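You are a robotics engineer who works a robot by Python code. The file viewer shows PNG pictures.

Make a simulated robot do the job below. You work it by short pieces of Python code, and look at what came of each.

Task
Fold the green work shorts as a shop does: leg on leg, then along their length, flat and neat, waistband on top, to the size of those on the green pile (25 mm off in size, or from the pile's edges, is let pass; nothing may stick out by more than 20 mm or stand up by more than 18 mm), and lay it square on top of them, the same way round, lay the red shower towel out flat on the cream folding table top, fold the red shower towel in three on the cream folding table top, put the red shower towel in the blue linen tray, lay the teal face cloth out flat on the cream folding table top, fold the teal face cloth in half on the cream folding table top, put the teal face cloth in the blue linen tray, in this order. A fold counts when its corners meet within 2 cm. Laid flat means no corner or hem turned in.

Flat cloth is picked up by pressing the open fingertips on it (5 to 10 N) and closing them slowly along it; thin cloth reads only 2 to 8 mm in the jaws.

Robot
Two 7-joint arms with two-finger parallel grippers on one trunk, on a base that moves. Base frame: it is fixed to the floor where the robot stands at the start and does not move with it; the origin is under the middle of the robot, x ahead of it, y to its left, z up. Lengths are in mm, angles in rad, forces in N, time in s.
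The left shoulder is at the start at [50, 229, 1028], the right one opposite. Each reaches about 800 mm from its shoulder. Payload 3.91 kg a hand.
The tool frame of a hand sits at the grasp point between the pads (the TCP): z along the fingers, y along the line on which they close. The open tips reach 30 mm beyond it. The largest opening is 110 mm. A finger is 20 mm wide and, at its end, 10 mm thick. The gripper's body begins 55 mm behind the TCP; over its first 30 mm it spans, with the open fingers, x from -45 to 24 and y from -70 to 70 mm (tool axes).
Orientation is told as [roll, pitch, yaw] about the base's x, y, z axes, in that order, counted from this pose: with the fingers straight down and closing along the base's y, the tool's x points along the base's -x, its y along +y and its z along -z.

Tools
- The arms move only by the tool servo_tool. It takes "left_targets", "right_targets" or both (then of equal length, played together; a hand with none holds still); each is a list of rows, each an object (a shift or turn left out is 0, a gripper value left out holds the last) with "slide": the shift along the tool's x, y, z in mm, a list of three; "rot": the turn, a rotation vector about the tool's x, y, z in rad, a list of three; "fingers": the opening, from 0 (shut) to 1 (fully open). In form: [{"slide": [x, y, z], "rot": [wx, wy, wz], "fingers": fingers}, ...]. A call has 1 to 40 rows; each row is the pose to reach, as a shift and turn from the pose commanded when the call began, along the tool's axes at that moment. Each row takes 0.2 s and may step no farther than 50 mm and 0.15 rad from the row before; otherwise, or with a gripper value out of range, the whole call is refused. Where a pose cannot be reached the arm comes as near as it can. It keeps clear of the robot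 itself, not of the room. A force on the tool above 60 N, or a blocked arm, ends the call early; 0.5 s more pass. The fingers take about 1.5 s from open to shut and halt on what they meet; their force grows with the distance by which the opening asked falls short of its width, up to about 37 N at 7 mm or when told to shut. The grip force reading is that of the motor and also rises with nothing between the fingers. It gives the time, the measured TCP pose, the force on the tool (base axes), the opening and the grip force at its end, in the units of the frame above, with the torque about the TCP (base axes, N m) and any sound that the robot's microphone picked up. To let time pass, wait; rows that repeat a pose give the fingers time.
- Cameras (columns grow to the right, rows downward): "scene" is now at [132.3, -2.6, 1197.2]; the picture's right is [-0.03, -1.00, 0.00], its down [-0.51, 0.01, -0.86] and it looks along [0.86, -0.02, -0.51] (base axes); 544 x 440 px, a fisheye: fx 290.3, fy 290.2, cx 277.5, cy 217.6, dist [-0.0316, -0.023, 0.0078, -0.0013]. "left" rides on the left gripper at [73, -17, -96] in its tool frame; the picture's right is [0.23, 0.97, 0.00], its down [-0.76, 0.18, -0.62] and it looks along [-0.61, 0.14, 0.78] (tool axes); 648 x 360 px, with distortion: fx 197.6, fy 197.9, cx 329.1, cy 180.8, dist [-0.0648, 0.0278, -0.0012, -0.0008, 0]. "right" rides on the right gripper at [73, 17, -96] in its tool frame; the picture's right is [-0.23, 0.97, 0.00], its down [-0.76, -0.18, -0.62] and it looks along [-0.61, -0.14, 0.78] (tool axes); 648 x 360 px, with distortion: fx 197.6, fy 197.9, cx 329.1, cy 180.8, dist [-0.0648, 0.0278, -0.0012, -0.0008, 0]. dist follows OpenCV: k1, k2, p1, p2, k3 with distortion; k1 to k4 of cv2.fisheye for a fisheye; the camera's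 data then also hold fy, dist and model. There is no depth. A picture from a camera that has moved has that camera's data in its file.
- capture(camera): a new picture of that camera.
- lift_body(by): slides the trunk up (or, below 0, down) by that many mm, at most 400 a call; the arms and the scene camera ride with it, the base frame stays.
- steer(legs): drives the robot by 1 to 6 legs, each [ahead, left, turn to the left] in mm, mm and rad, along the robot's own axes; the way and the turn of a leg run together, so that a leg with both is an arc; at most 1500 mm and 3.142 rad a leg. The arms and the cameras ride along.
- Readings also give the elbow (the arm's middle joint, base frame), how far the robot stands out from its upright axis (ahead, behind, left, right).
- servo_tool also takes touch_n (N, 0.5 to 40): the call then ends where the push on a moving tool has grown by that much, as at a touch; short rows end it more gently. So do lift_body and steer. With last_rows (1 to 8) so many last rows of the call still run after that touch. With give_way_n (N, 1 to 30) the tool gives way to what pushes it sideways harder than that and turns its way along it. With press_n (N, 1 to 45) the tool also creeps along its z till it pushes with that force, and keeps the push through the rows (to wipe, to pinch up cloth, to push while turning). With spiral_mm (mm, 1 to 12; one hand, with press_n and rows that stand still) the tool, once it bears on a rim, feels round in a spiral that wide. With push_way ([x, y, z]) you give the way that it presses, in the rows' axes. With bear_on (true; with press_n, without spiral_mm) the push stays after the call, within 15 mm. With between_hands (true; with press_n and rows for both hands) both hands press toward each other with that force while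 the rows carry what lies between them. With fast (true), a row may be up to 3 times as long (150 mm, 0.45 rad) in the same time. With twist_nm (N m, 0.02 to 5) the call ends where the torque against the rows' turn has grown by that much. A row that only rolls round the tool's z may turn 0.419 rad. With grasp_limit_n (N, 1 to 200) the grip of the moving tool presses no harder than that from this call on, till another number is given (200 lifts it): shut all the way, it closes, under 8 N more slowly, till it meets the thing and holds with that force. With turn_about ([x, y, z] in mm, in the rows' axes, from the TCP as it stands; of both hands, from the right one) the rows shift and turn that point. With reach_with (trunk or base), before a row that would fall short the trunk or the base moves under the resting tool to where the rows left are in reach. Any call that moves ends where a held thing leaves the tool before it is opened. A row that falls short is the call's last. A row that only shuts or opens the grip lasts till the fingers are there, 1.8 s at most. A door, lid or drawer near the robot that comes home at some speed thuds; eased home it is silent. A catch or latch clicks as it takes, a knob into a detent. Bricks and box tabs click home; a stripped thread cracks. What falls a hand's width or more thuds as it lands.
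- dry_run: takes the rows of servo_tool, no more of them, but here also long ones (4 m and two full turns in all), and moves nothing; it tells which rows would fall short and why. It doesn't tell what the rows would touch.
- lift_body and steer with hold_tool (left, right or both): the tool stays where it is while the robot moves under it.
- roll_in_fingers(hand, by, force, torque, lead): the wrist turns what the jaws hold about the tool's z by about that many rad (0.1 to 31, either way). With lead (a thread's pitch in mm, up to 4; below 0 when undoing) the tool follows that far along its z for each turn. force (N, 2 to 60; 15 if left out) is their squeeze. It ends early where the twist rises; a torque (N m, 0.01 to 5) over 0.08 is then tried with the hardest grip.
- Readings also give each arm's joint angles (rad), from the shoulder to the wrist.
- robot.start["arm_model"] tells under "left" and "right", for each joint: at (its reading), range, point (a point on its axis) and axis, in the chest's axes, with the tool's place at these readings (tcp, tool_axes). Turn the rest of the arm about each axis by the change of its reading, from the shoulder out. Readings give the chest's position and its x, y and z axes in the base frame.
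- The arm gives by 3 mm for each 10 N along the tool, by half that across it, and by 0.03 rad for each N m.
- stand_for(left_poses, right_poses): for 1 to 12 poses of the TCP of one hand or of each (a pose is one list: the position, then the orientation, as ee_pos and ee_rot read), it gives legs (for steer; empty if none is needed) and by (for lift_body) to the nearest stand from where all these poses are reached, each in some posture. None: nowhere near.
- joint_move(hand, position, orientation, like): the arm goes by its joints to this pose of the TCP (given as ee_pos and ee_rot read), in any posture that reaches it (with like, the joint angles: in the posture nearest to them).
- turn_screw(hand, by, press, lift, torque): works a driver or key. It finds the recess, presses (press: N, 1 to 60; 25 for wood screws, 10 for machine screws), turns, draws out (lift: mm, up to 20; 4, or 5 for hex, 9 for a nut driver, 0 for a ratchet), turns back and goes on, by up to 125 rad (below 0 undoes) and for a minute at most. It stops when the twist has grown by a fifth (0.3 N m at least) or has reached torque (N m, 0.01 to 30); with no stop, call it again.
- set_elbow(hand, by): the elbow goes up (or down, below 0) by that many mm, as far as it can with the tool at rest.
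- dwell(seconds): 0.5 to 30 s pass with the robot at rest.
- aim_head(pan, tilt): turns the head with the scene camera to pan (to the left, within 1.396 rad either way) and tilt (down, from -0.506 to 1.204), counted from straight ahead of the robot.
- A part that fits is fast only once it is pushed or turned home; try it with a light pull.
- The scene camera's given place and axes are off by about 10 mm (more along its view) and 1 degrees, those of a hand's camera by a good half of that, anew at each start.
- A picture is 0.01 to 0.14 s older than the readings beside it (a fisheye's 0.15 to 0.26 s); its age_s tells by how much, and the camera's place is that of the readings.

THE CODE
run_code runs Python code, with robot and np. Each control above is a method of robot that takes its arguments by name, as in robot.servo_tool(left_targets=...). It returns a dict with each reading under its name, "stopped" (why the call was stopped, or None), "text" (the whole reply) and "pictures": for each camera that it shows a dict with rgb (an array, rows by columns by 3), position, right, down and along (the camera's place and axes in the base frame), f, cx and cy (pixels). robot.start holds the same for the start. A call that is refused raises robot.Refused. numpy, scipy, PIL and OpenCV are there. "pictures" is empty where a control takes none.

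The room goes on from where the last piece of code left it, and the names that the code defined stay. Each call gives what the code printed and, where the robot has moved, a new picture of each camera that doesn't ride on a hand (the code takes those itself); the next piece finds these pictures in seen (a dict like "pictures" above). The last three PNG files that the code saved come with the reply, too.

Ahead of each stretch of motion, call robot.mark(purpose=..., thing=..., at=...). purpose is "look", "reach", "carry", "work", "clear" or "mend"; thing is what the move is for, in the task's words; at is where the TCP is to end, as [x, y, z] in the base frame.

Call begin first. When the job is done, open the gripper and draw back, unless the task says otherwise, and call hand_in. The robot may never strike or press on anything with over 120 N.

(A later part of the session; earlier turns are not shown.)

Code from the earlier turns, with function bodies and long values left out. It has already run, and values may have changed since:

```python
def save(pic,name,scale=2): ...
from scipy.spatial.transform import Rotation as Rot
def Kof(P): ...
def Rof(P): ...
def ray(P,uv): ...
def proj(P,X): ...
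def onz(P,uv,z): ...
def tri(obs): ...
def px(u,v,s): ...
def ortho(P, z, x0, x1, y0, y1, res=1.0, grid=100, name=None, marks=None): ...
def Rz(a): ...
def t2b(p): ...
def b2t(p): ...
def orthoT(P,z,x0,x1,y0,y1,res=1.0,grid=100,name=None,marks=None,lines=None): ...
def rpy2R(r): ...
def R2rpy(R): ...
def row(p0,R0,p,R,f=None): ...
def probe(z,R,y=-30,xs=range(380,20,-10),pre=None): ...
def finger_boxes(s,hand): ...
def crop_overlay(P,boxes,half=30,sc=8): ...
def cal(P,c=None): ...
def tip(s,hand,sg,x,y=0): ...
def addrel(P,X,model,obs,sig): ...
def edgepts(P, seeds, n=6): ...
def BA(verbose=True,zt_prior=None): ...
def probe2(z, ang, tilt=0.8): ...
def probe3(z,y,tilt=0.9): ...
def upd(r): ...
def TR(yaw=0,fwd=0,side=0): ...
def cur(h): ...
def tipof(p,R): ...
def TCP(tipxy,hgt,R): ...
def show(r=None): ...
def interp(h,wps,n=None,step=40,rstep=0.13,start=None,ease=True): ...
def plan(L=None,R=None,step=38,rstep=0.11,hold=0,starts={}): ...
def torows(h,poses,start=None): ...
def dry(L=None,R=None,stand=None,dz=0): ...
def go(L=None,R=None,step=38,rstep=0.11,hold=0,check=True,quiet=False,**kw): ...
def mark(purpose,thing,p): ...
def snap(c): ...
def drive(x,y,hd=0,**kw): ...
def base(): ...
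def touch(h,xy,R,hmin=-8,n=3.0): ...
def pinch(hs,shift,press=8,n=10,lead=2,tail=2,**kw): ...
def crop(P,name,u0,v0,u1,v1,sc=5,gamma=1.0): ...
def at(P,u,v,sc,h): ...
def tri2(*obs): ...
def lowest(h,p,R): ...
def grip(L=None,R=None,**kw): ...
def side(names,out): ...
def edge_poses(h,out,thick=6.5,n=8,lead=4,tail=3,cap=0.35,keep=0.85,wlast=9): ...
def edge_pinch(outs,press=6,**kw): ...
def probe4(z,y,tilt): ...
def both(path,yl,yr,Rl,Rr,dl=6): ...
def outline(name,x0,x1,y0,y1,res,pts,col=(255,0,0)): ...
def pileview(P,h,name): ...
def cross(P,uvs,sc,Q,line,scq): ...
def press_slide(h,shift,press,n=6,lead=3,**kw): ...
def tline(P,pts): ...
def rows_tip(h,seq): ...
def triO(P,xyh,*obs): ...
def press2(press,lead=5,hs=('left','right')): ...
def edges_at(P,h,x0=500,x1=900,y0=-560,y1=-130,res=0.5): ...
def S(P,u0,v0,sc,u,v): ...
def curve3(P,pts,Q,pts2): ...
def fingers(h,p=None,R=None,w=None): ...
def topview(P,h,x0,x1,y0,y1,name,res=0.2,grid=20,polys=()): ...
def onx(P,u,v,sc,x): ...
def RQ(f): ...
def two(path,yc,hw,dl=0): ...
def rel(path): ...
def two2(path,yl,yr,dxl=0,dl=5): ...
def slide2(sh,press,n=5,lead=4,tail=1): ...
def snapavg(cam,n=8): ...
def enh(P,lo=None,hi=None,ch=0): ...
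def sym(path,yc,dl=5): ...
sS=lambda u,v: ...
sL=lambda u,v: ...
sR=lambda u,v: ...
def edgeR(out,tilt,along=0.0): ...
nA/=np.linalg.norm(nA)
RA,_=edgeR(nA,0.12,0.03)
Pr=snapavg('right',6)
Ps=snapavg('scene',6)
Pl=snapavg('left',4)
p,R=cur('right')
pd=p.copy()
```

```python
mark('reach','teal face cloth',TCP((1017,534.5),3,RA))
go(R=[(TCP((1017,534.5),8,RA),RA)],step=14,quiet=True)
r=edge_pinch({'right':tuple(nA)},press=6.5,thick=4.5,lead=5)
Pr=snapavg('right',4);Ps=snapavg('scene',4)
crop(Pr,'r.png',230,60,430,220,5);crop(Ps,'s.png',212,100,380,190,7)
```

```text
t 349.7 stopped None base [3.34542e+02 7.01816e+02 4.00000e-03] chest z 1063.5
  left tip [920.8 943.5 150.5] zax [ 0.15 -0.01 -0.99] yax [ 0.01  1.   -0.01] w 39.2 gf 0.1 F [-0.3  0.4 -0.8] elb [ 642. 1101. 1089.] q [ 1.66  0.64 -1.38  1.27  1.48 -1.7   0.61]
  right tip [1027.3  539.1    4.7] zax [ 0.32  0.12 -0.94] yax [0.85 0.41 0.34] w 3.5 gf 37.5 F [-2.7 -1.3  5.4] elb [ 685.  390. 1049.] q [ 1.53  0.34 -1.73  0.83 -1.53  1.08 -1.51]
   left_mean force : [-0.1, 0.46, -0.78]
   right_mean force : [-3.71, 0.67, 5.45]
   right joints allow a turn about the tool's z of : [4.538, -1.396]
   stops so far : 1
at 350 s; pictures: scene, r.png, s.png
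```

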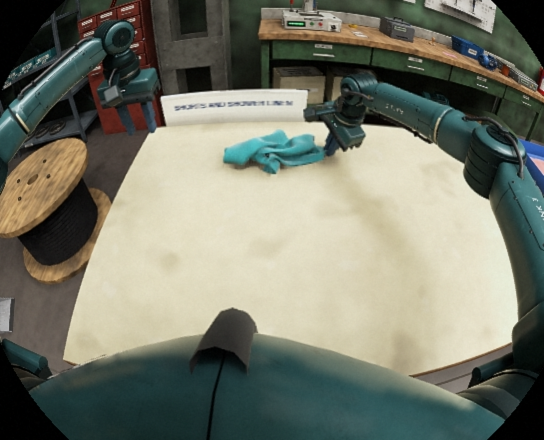

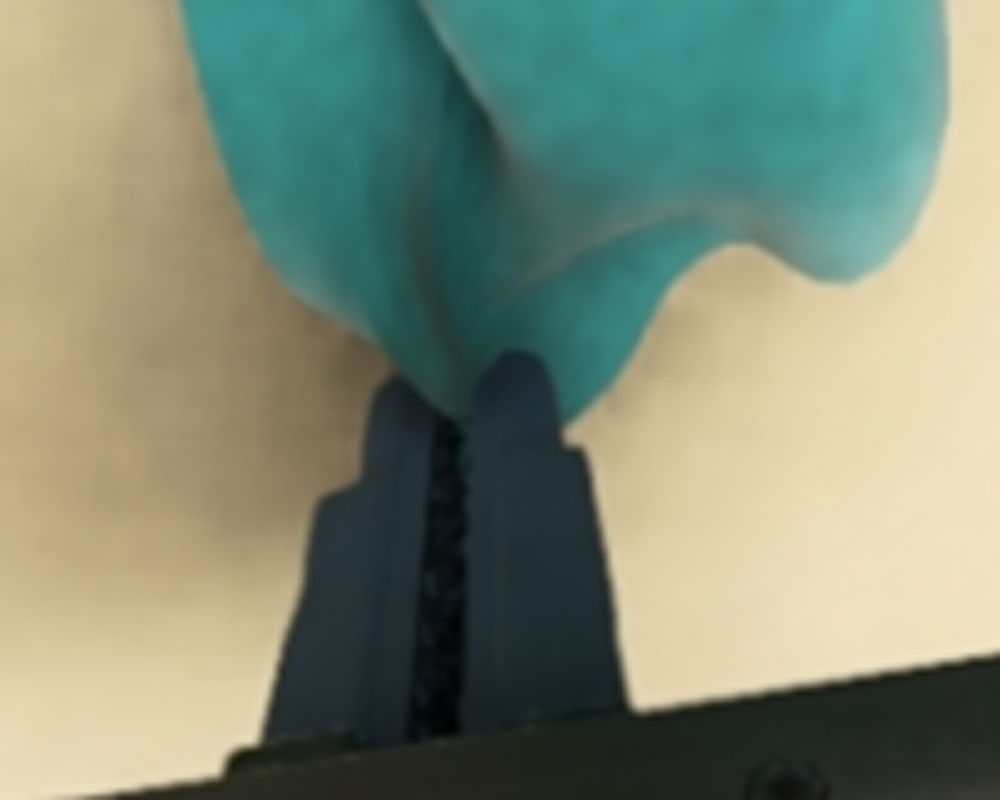

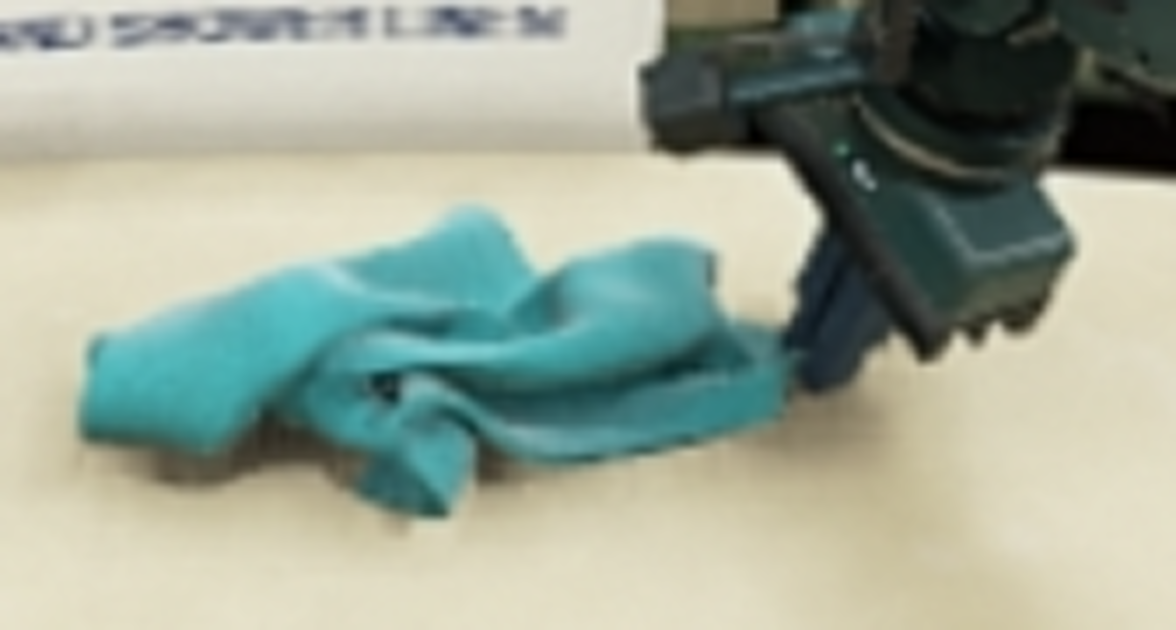

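```python
Rm=TR(yaw=-1.35,fwd=0.33)
mark('work','teal face cloth',TCP((925,425),22,RQ(0.3)))
go(R=[(TCP((1010,520),22,Rm),Rm),(TCP((965,465),25,RQ(0.32)),RQ(0.32)),(TCP((925,425),22,RQ(0.3)),RQ(0.3))],step=24)
Ps=snapavg('scene',8);Pl=snapavg('left',8);Pr=snapavg('right',4)
crop(Ps,'s.png',220,100,420,220,6);crop(Pl,'l.png',0,0,260,180,5);save(Pr,'r.png',2)
```

```text
t 351.8 stopped None base [3.35265e+02 7.01903e+02 4.00000e-03] chest z 1063.5
  left tip [921.3 943.3 150. ] zax [ 0.15 -0.01 -0.99] yax [ 0.01  1.   -0.01] w 39.2 gf 0.1 F [-0.1  0.2 -0.7] elb [ 642. 1101. 1089.] q [ 1.66  0.64 -1.38  1.27  1.48 -1.7   0.61]
  right tip [926.  426.1  18.1] zax [ 0.3   0.   -0.95] yax [0.95 0.   0.3 ] w 3.4 gf 37.0 F [0.5 0.3 0.2] elb [ 614.  261. 1079.] q [ 1.66  0.82 -1.83  1.48 -1.69  1.14 -0.86]
   right joints allow a turn about the tool's z of : [3.84, -2.094]
   stops so far : 1
at 352 s; pictures: scene, s.png, l.png, r.png
```

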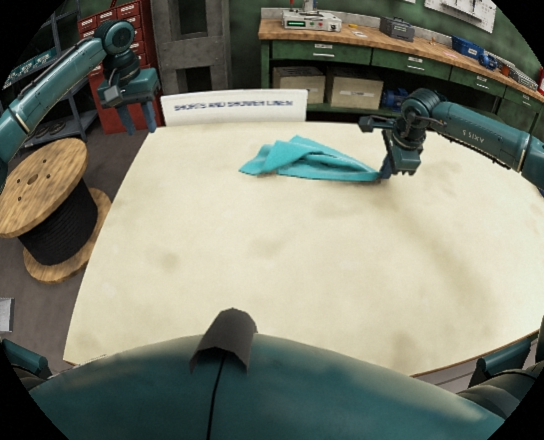

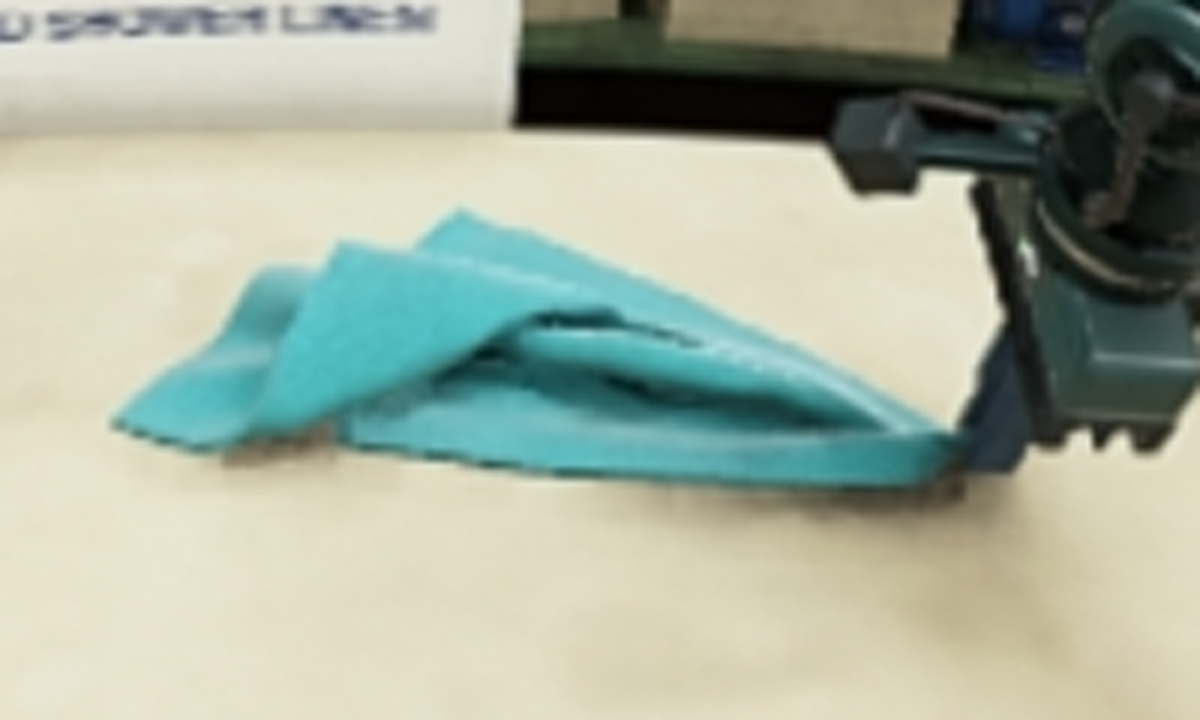

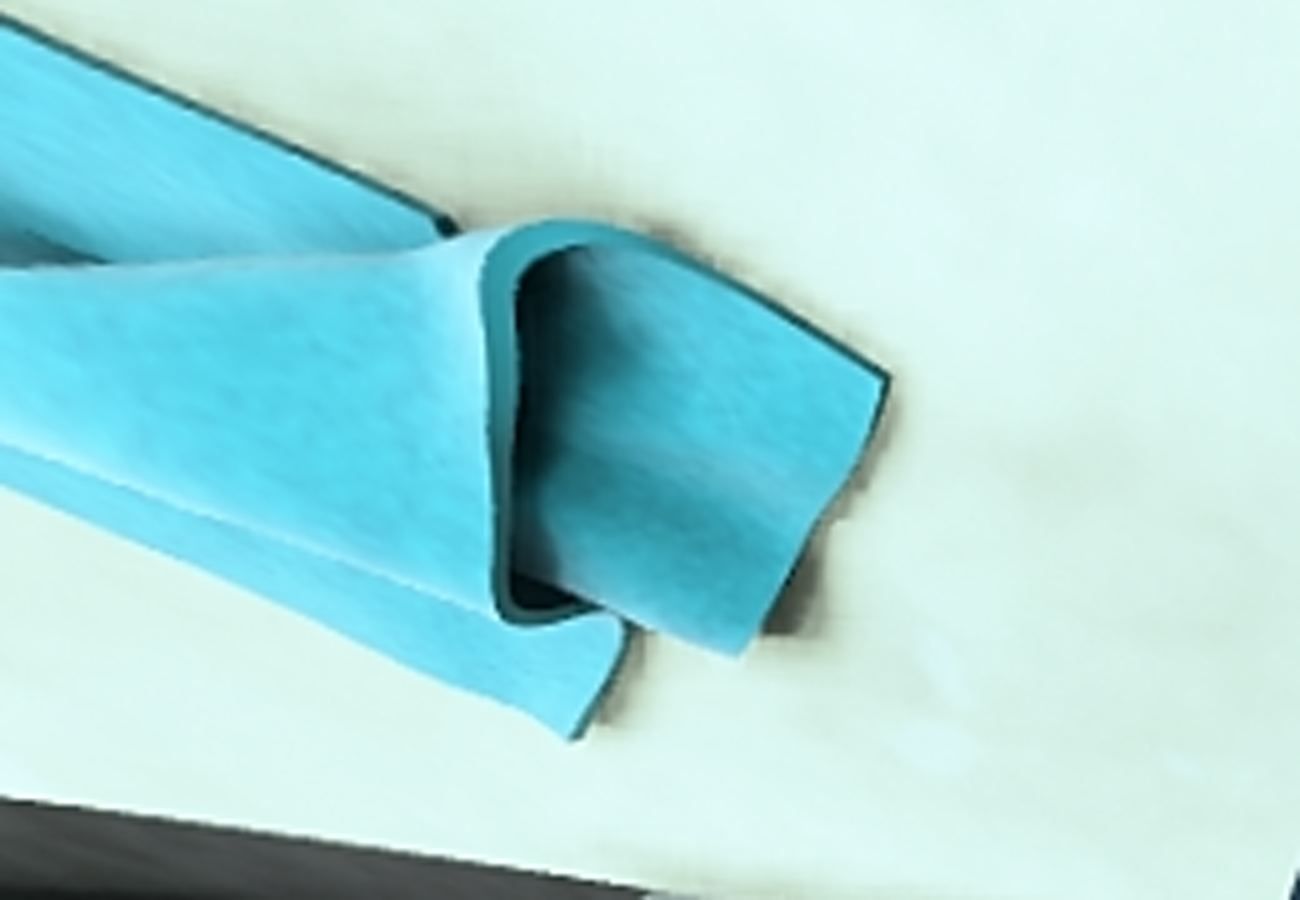

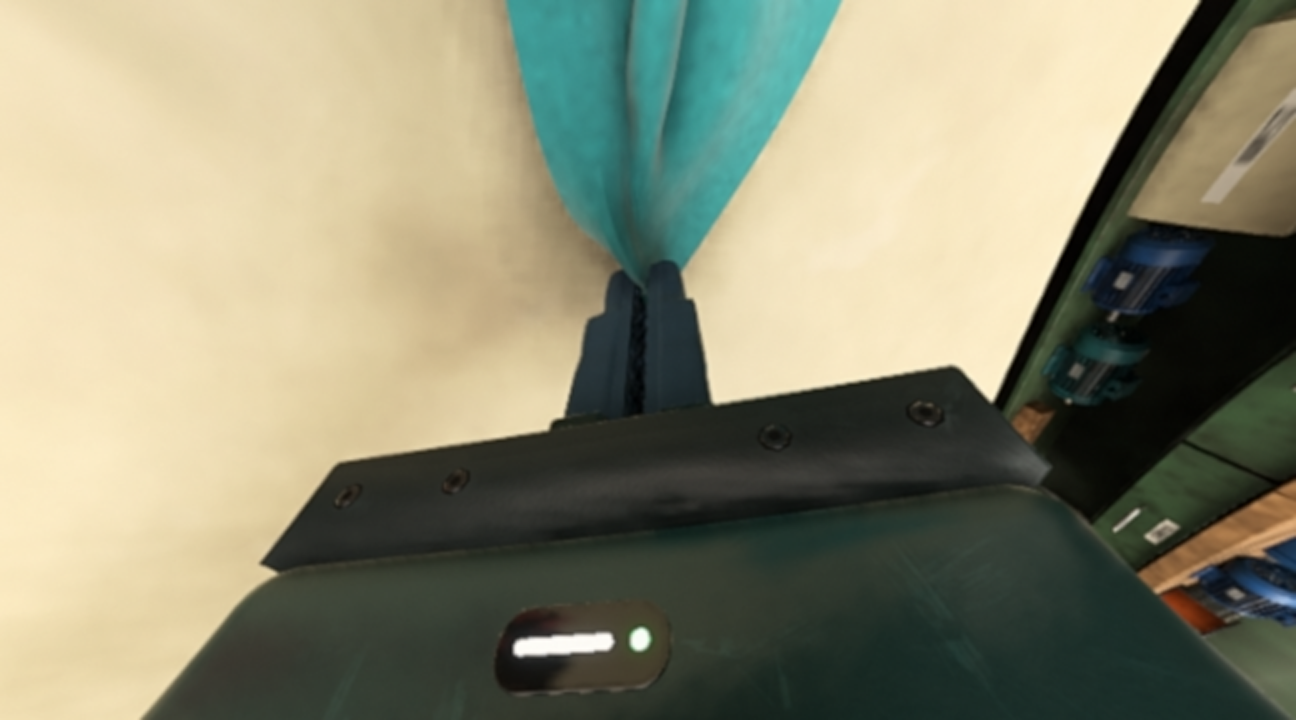

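```python
sS=lambda u,v:S(Ps,220,100,6,u,v); sL=lambda u,v:S(Pl,0,0,5,u,v)
print('B',tri2(sS(338,442),sL(447,222)),at(*sS(338,445),0),at(*sL(447,215),0))
print('C',tri2(sS(112,425),sL(888,375)))
print('D',tri2(sS(462,208),sL(572,740)))
print('peak',tri2(sS(340,242),sL(505,615)))
print('roll near',tri2(sS(250,432),sL(520,235)),tri2(sS(262,405),sL(490,275)))
topview(Pl,2,880,1120,560,820,'l.png',res=0.25,grid=10)
topview(Ps,2,880,1120,400,820,'s.png',res=0.35,grid=20)
```

```text
B (array([945.3, 674.1,   4.4]), [2.5, 2.5]) [945.4 675. ] [948.  667.6]
C (array([954.6, 759. ,   5.9]), [2.2, 2.2])
D (array([1099.1,  617.8,   12.3]), [2.2, 2.2])
peak (array([1017.3,  672.8,   47.5]), [2.8, 2.8])
roll near (array([934.8, 705.3,  20.3]), [4.3, 4.3]) (array([941.6, 701.1,  27.2]), [4.1, 4.1])
at 352 s; pictures: l.png, s.png
```

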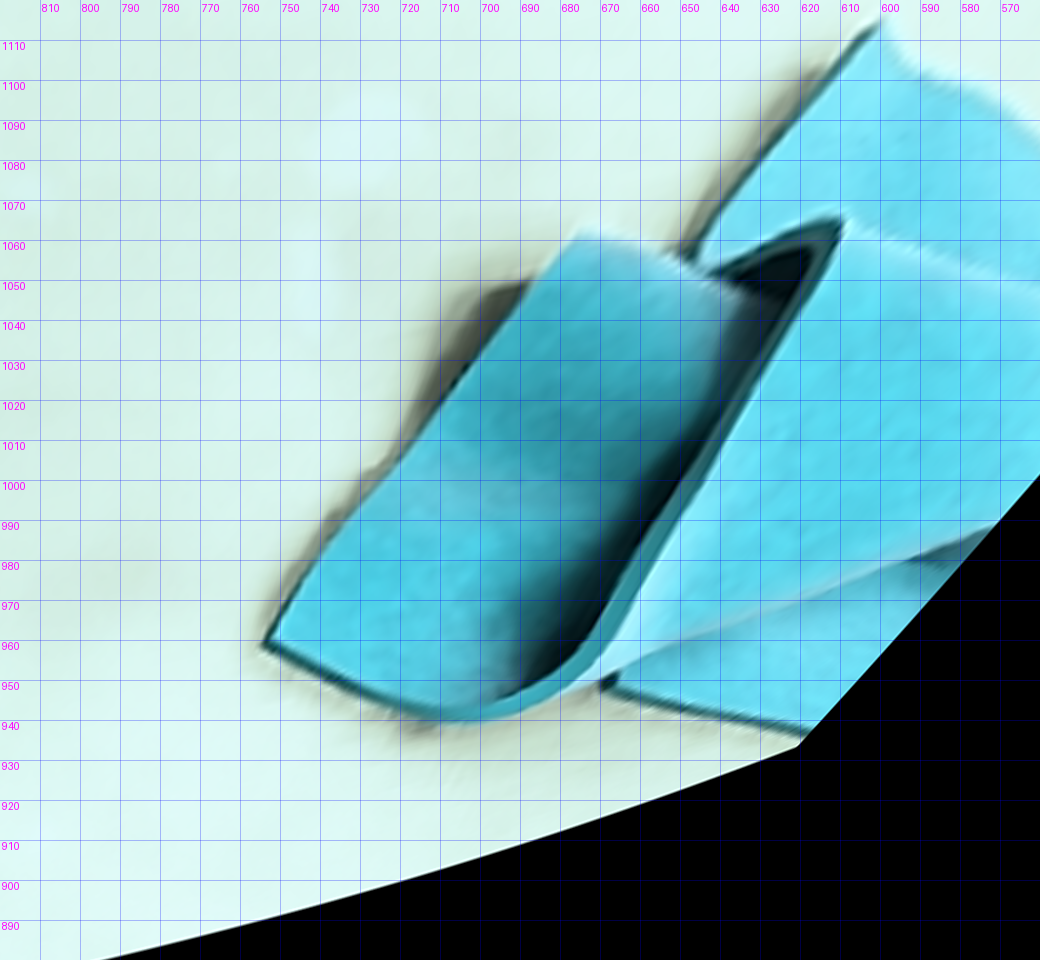

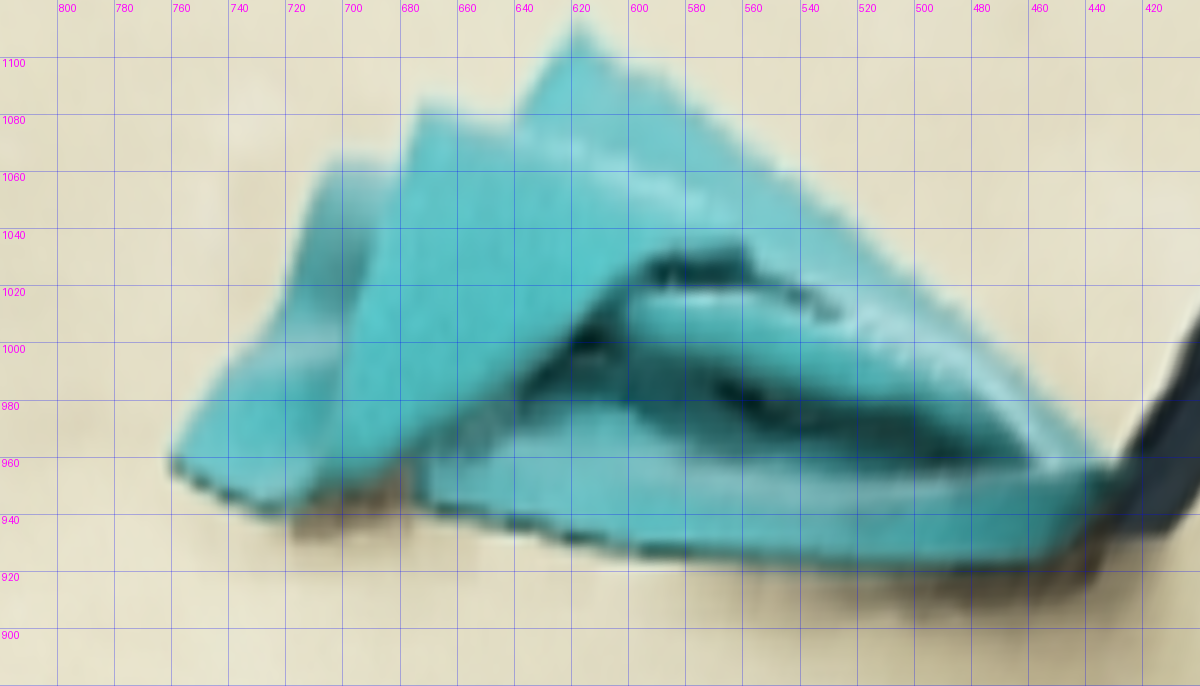

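```python
nB=np.array([-0.97,0.24]);nB/=np.linalg.norm(nB)
for tl,al in((0.14,0),(0.14,0.08),(0.14,-0.08),(0.14,0.15)):
    RB,yw=edgeR(nB,tl,al);print(tl,al,round(yw,2),RB[:,2].round(2),RB[:,1].round(2),RB[:,0].round(2))
    for st in (None,(335,560,0)):
        print('  ',st,dry(L=[(TCP((925,760),110,TR(yaw=-1.0,fwd=0.2)),TR(yaw=-1.0,fwd=0.2)),(TCP((930,652),45,RB),RB),(TCP((950,648),5,RB),RB)],stand=st)[:260])
```

```text
0.14 0 -1.81 [ 0.14 -0.03 -0.99] [ 0.96 -0.24  0.14] [ 0.24  0.97 -0.  ]
   None every row is in reach
   (335, 560, 0) every row is in reach
0.14 0.08 -1.81 [ 0.12 -0.11 -0.99] [ 0.96 -0.24  0.14] [ 0.25  0.96 -0.08]
   None every row is in reach
   (335, 560, 0) every row is in reach
0.14 -0.08 -1.81 [ 0.15  0.04 -0.99] [ 0.96 -0.24  0.14] [0.23 0.97 0.08]
   None every row is in reach
   (335, 560, 0) every row is in reach
0.14 0.15 -1.81 [ 0.1  -0.18 -0.98] [ 0.96 -0.24  0.14] [ 0.26  0.95 -0.15]
   None every row is in reach
   (335, 560, 0) every row is in reach
at 352 s; pictures: scene
```

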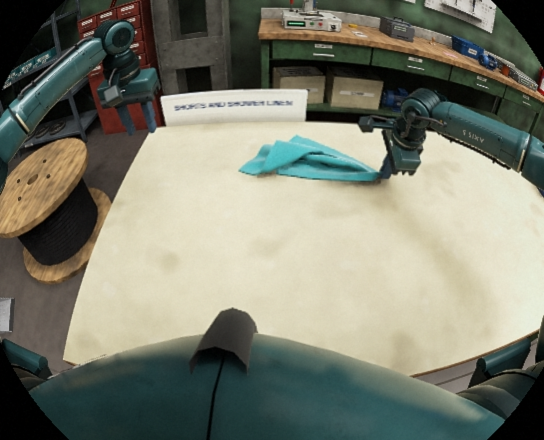

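```python
RB,_=edgeR(nB,0.14,0.03)
mark('reach','teal face cloth',TCP((948,650),8,RB))
Rm=TR(yaw=-1.2,fwd=0.17)
go(L=[(TCP((920,740),105,Rm),Rm,0.3),(TCP((930,654),42,RB),RB,0.27)])
Pl=snapavg('left',6);Ps=snapavg('scene',6)
p,R=cur('left')
save(Pl,'l.png',2)
topview(Pl,6,890,1030,570,740,'r.png',res=0.16,grid=10,polys=[q[:,:2] for q in fingers('left',TCP((948,650),8,RB),RB)])
crop(Ps,'s.png',220,100,420,220,6)
```

```text
t 355.7 stopped None base [3.34974e+02 7.01563e+02 4.00000e-03] chest z 1064.3
  left tip [929.6 654.9  41.3] zax [ 0.13 -0.06 -0.99] yax [ 0.96 -0.24  0.14] w 30.2 gf 0.0 F [-0.5  0.4 -0.7] elb [ 690.  881. 1048.] q [ 1.51 -0.1  -1.47  0.76  1.4  -1.47 -0.96]
  right tip [925.8 425.4  18.1] zax [ 0.3   0.   -0.95] yax [0.95 0.   0.3 ] w 3.4 gf 36.1 F [0.5 0.2 0.1] elb [ 614.  261. 1079.] q [ 1.66  0.82 -1.83  1.48 -1.69  1.14 -0.86]
   left joints allow a turn about the tool's z of : [1.92, -4.014]
   stops so far : 1
at 356 s; pictures: scene, l.png, r.png, s.png
```

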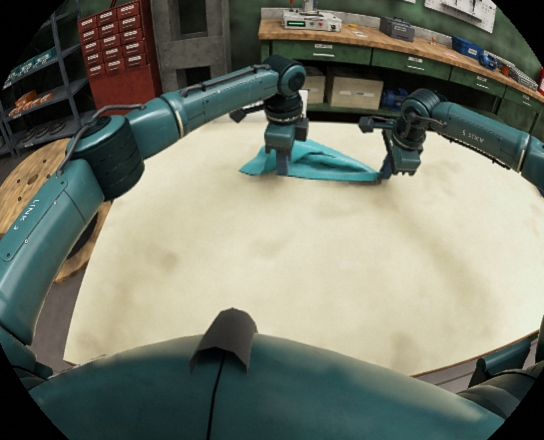

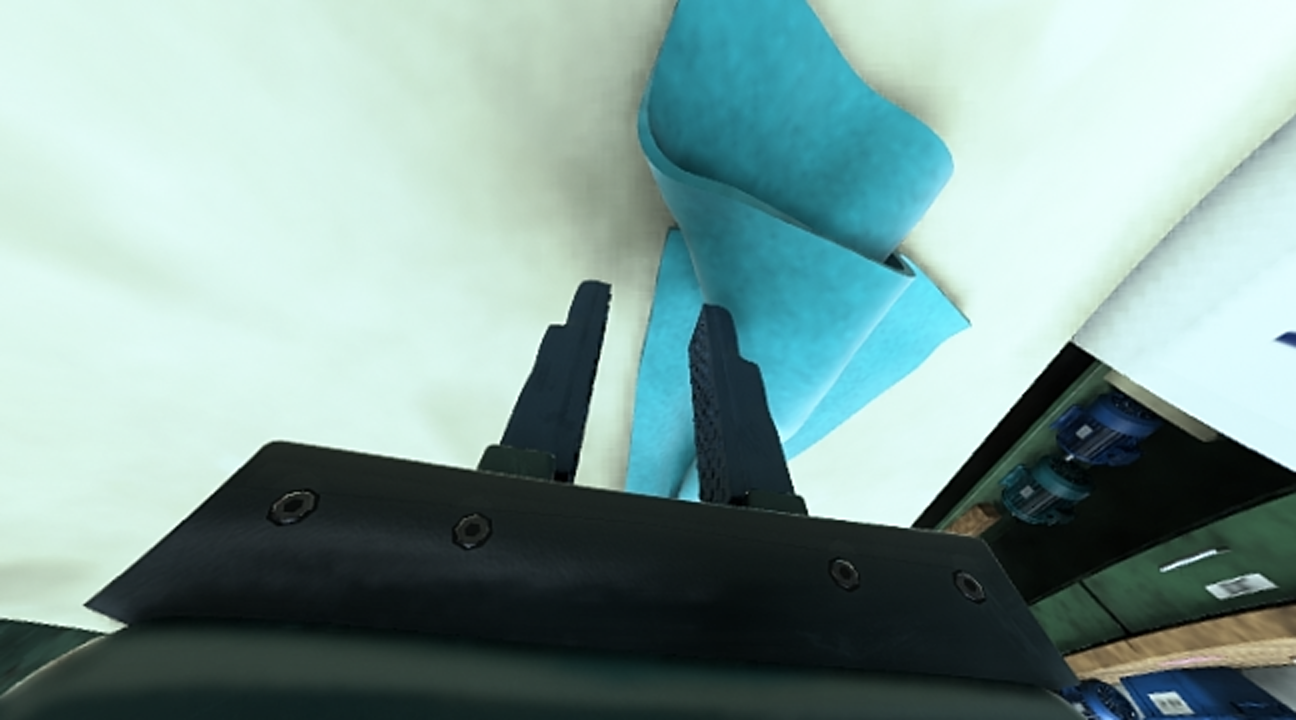

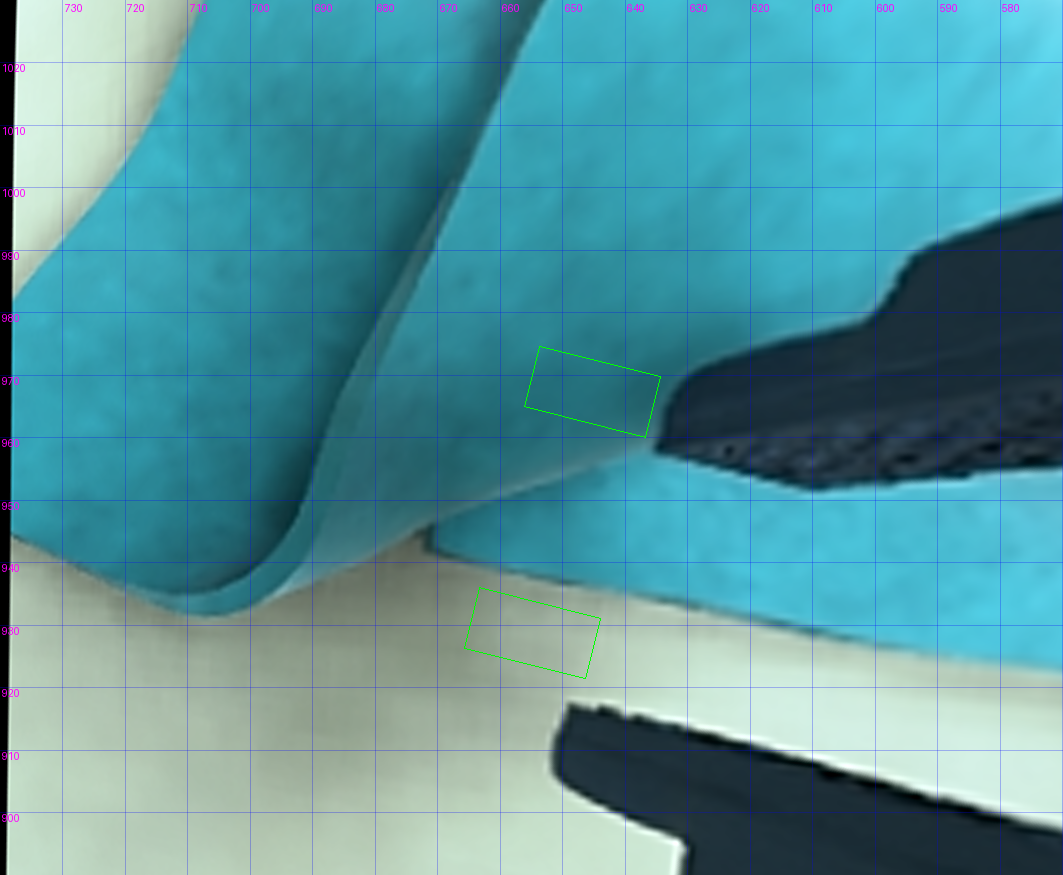

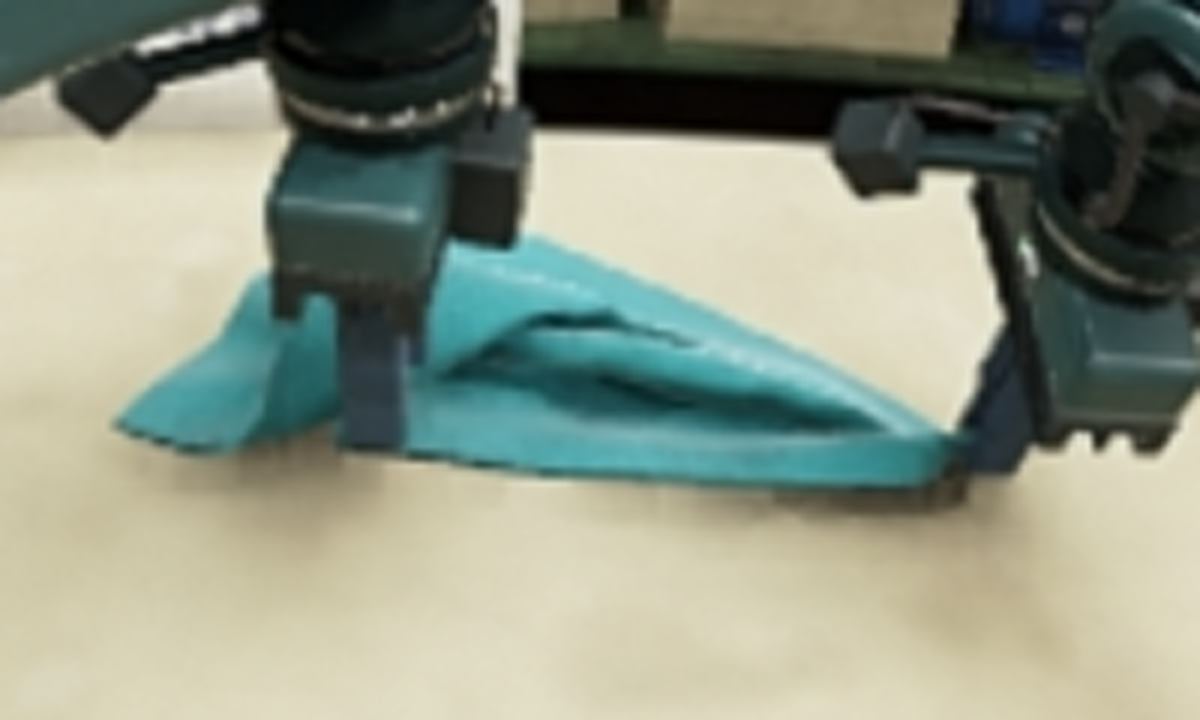

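```python
mark('reach','teal face cloth',TCP((947,653),11,RB))
go(L=[(TCP((924,658),20,RB),RB),(TCP((930,657),12.5,RB),RB),(TCP((947,653),12,RB),RB)],step=9,touch_n=4)
Pl=snapavg('left',6);Ps=snapavg('scene',6)
crop(Pl,'l.png',240,60,440,220,5)
topview(Pl,6,890,1030,570,740,'r.png',res=0.16,grid=10,polys=[q[:,:2] for q in fingers('left')])
crop(Ps,'s.png',220,100,420,220,6)
```

```text
t 358.1 stopped None base [3.35105e+02 7.01510e+02 4.00000e-03] chest z 1063.0
  left tip [947.  651.4  13.1] zax [ 0.13 -0.06 -0.99] yax [ 0.96 -0.24  0.14] w 30.1 gf 0.1 F [-1.   1.   0.1] elb [ 683.  850. 1038.] q [ 1.48 -0.2  -1.5   0.53  1.41 -1.4  -1.08]
  right tip [925.8 425.2  18. ] zax [ 0.3   0.   -0.95] yax [0.95 0.   0.3 ] w 3.4 gf 37.5 F [0.2 0.2 0. ] elb [ 614.  261. 1078.] q [ 1.66  0.82 -1.83  1.48 -1.69  1.14 -0.86]
   left joints allow a turn about the tool's z of : [1.92, -4.014]
   stops so far : 1
at 358 s; pictures: scene, l.png, r.png, s.png
```

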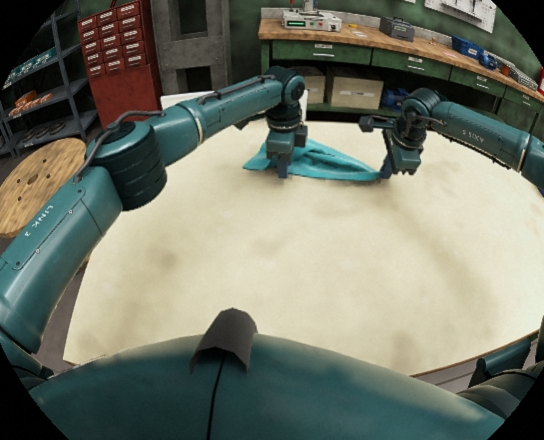

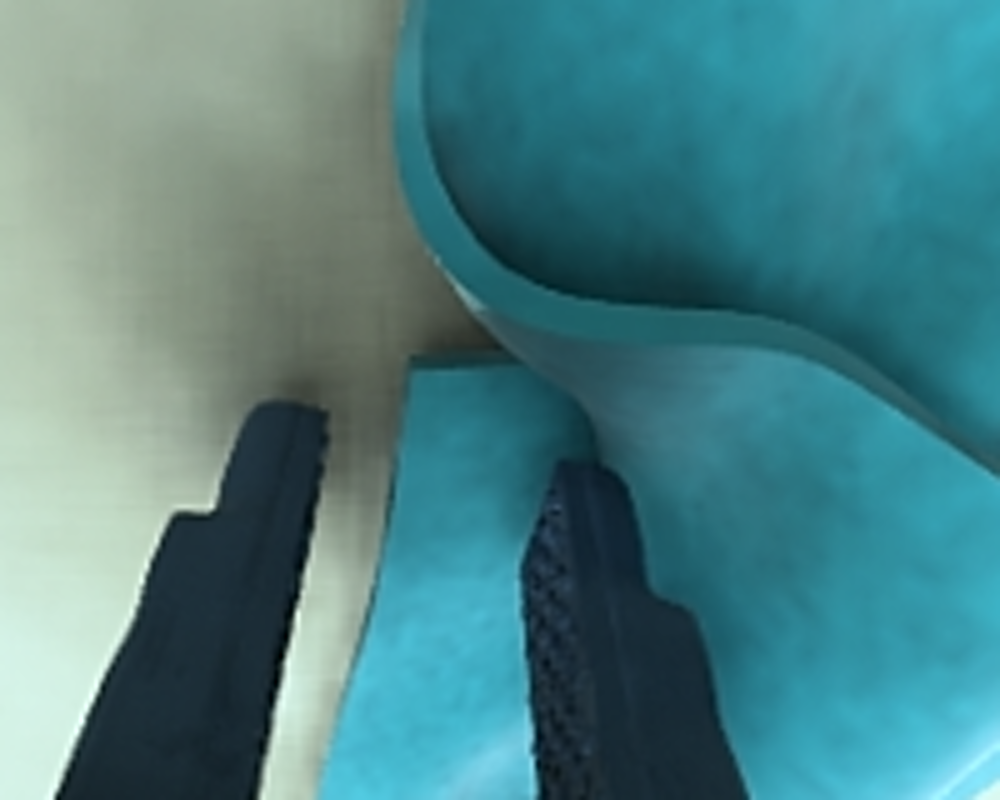

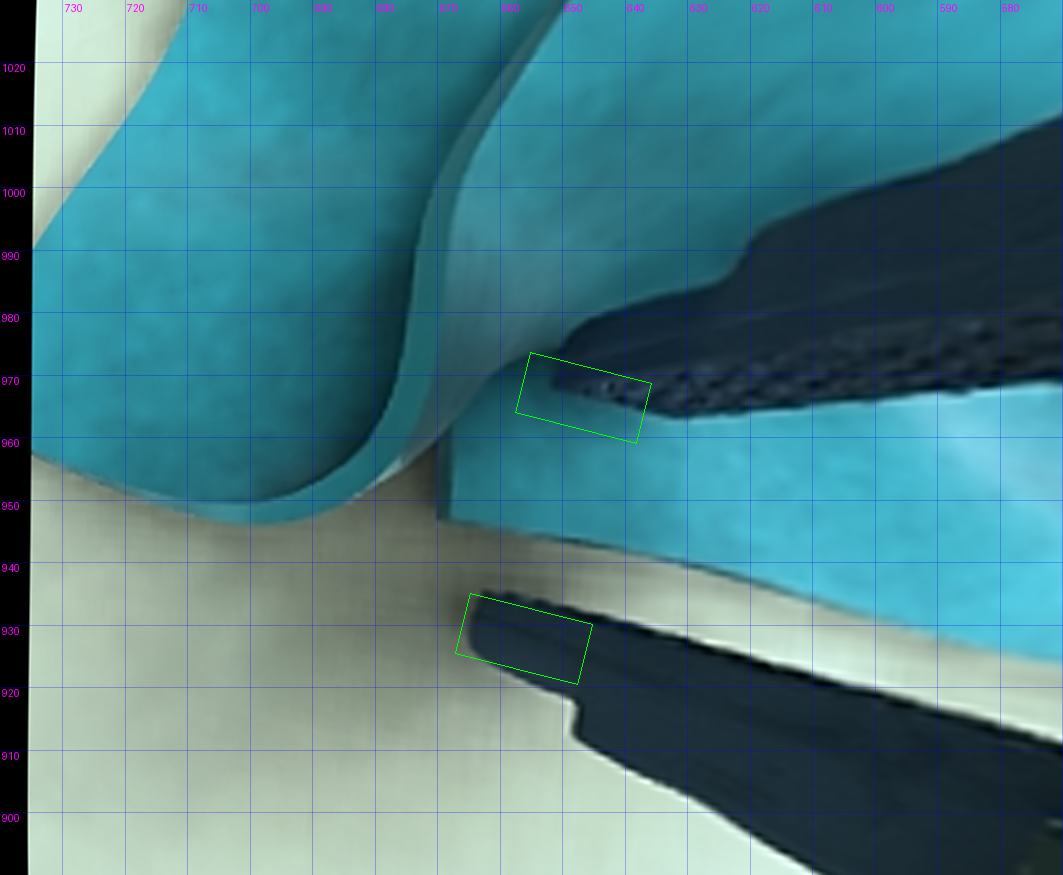

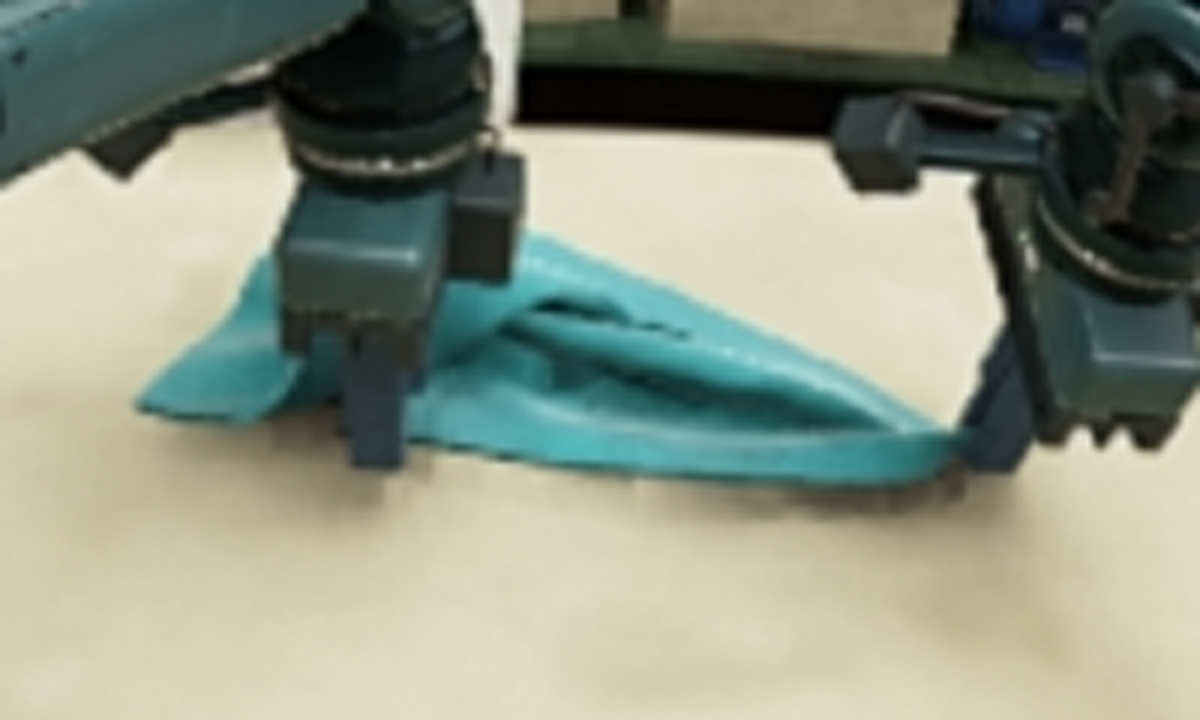

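```python
mark('reach','teal face cloth',TCP((953,651),9,RB))
go(L=[(TCP((953,652),12,RB),RB)],step=9,quiet=True)
r=edge_pinch({'left':tuple(nB)},press=6.5,thick=4.5,lead=5)
Pl=snapavg('left',6);Ps=snapavg('scene',6)
crop(Pl,'l.png',240,60,440,220,5)
crop(Ps,'s.png',220,100,420,220,6)
```

```text
t 362.0 stopped None base [3.34581e+02 7.01723e+02 4.00000e-03] chest z 1063.0
  left tip [962.9 648.6  11.2] zax [ 0.33 -0.12 -0.94] yax [ 0.91 -0.23  0.35] w 2.8 gf 36.9 F [-3.7 -0.5  4.4] elb [ 690.  899. 1029.] q [ 1.46 -0.04 -1.54  0.87  1.26 -1.22 -0.88]
  right tip [925.5 425.4  18.5] zax [ 0.3   0.   -0.95] yax [0.95 0.   0.3 ] w 3.4 gf 37.3 F [ 0.3  0.4 -0.2] elb [ 614.  261. 1078.] q [ 1.66  0.82 -1.83  1.48 -1.69  1.14 -0.86]
   left_mean force : [-4.11, 1.43, 5.31]
   right_mean force : [0.37, 0.34, -0.18]
   left joints allow a turn about the tool's z of : [2.094, -4.014]
   stops so far : 1
at 362 s; pictures: scene, l.png, s.png
```

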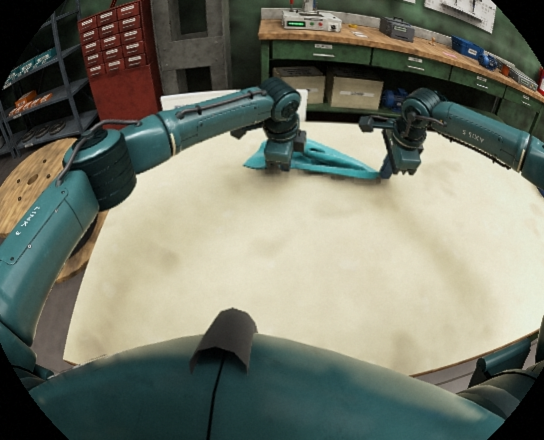

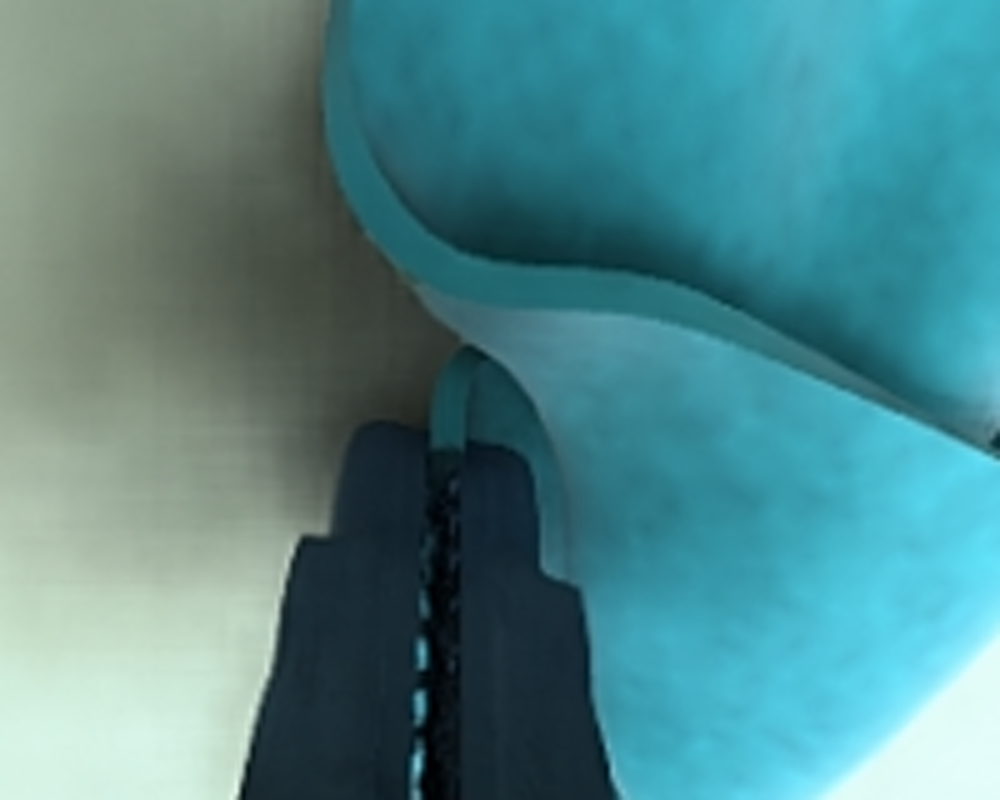

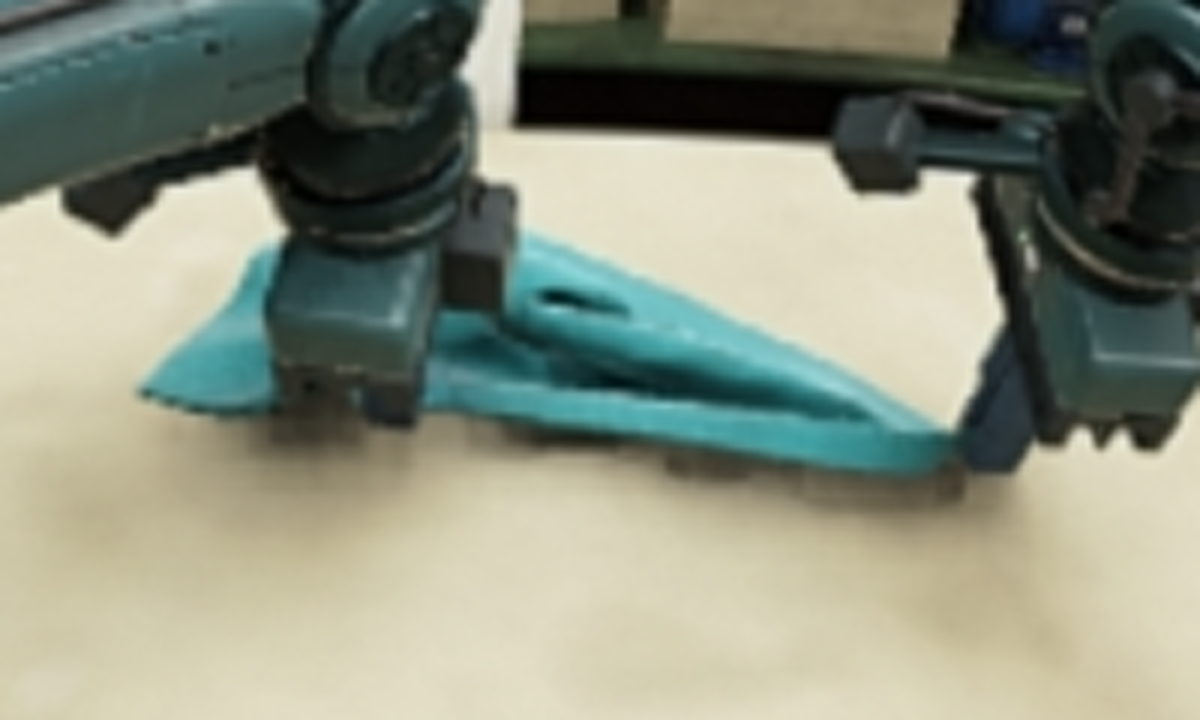

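```python
def ok(path,stand,dz,hw=113):
    a=two(path,stand[1],hw,5)
    t=dry(a['L'],a['R'],stand=stand,dz=dz)
    return 'short' not in t,t
bx=300
for dz in (0,60,110):
    st=(bx,537,0)
    near=[x for x in range(560,740,20) if ok([(850,200,0.3),(x+60,70,0.55),(x,20,0.55)],st,dz)[0]]
    far=[x for x in range(800,940,15) if ok([(800,100,0.0),(x+10,3,-0.12),(x,3,-0.35)],st,dz)[0]]
    print(dz,'near',near[:1],'far',far[-1:])
```

```text
0 near [660] far [875]
60 near [620] far [860]
110 near [580] far [845]
at 362 s; pictures: scene
```

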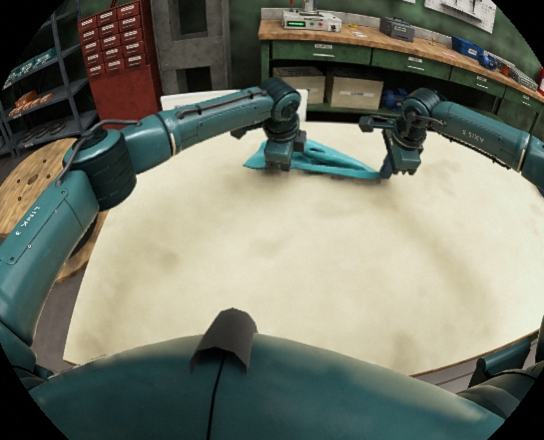

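```python
def hp(xl,xr,yc,hw,h,f,dl=5,yl=-np.pi/2):
    Rl=TR(yaw=yl,fwd=f)
    return (TCP((xl,yc+hw),h+dl,Rl),Rl),(TCP((xr,yc-hw),h,RQ(f)),RQ(f))
W=[hp(952,928,540,112,45,0.32,yl=-1.72),hp(935,931,560,113,170,0.3),hp(924,920,630,113,285,0.3),hp(914,910,701,113,315,0.3)]
mark('work','teal face cloth',W[-1][1][0])
go(L=[w[0] for w in W],R=[w[1] for w in W],step=34)
Ps=snapavg('scene',6);Pl=snapavg('left',4);Pr=snapavg('right',4)
save(Ps,'s.png',2);save(Pl,'l.png',2);save(Pr,'r.png',2)
```

```text
t 364.9 stopped None base [3.35274e+02 7.01364e+02 4.00000e-03] chest z 1063.4
  left tip [915.2 813.7 317.5] zax [ 0.29 -0.   -0.96] yax [ 0.96 -0.    0.29] w 2.5 gf 37.2 F [-0.2 -0.2 -0.7] elb [ 663. 1000. 1179.] q [ 1.94  0.28 -1.3   1.06  1.49 -1.86 -0.8 ]
  right tip [911.5 588.7 314.5] zax [ 0.29 -0.   -0.96] yax [ 0.96 -0.    0.29] w 3.4 gf 37.3 F [ 0.3  0.2 -0.3] elb [ 645.  393. 1216.] q [ 2.11  0.33 -1.62  1.11 -1.38  1.7  -0.78]
   left joints allow a turn about the tool's z of : [2.094, -3.84]
   right joints allow a turn about the tool's z of : [3.84, -2.094]
   stops so far : 1
at 366 s; pictures: scene, s.png, l.png, r.png
```

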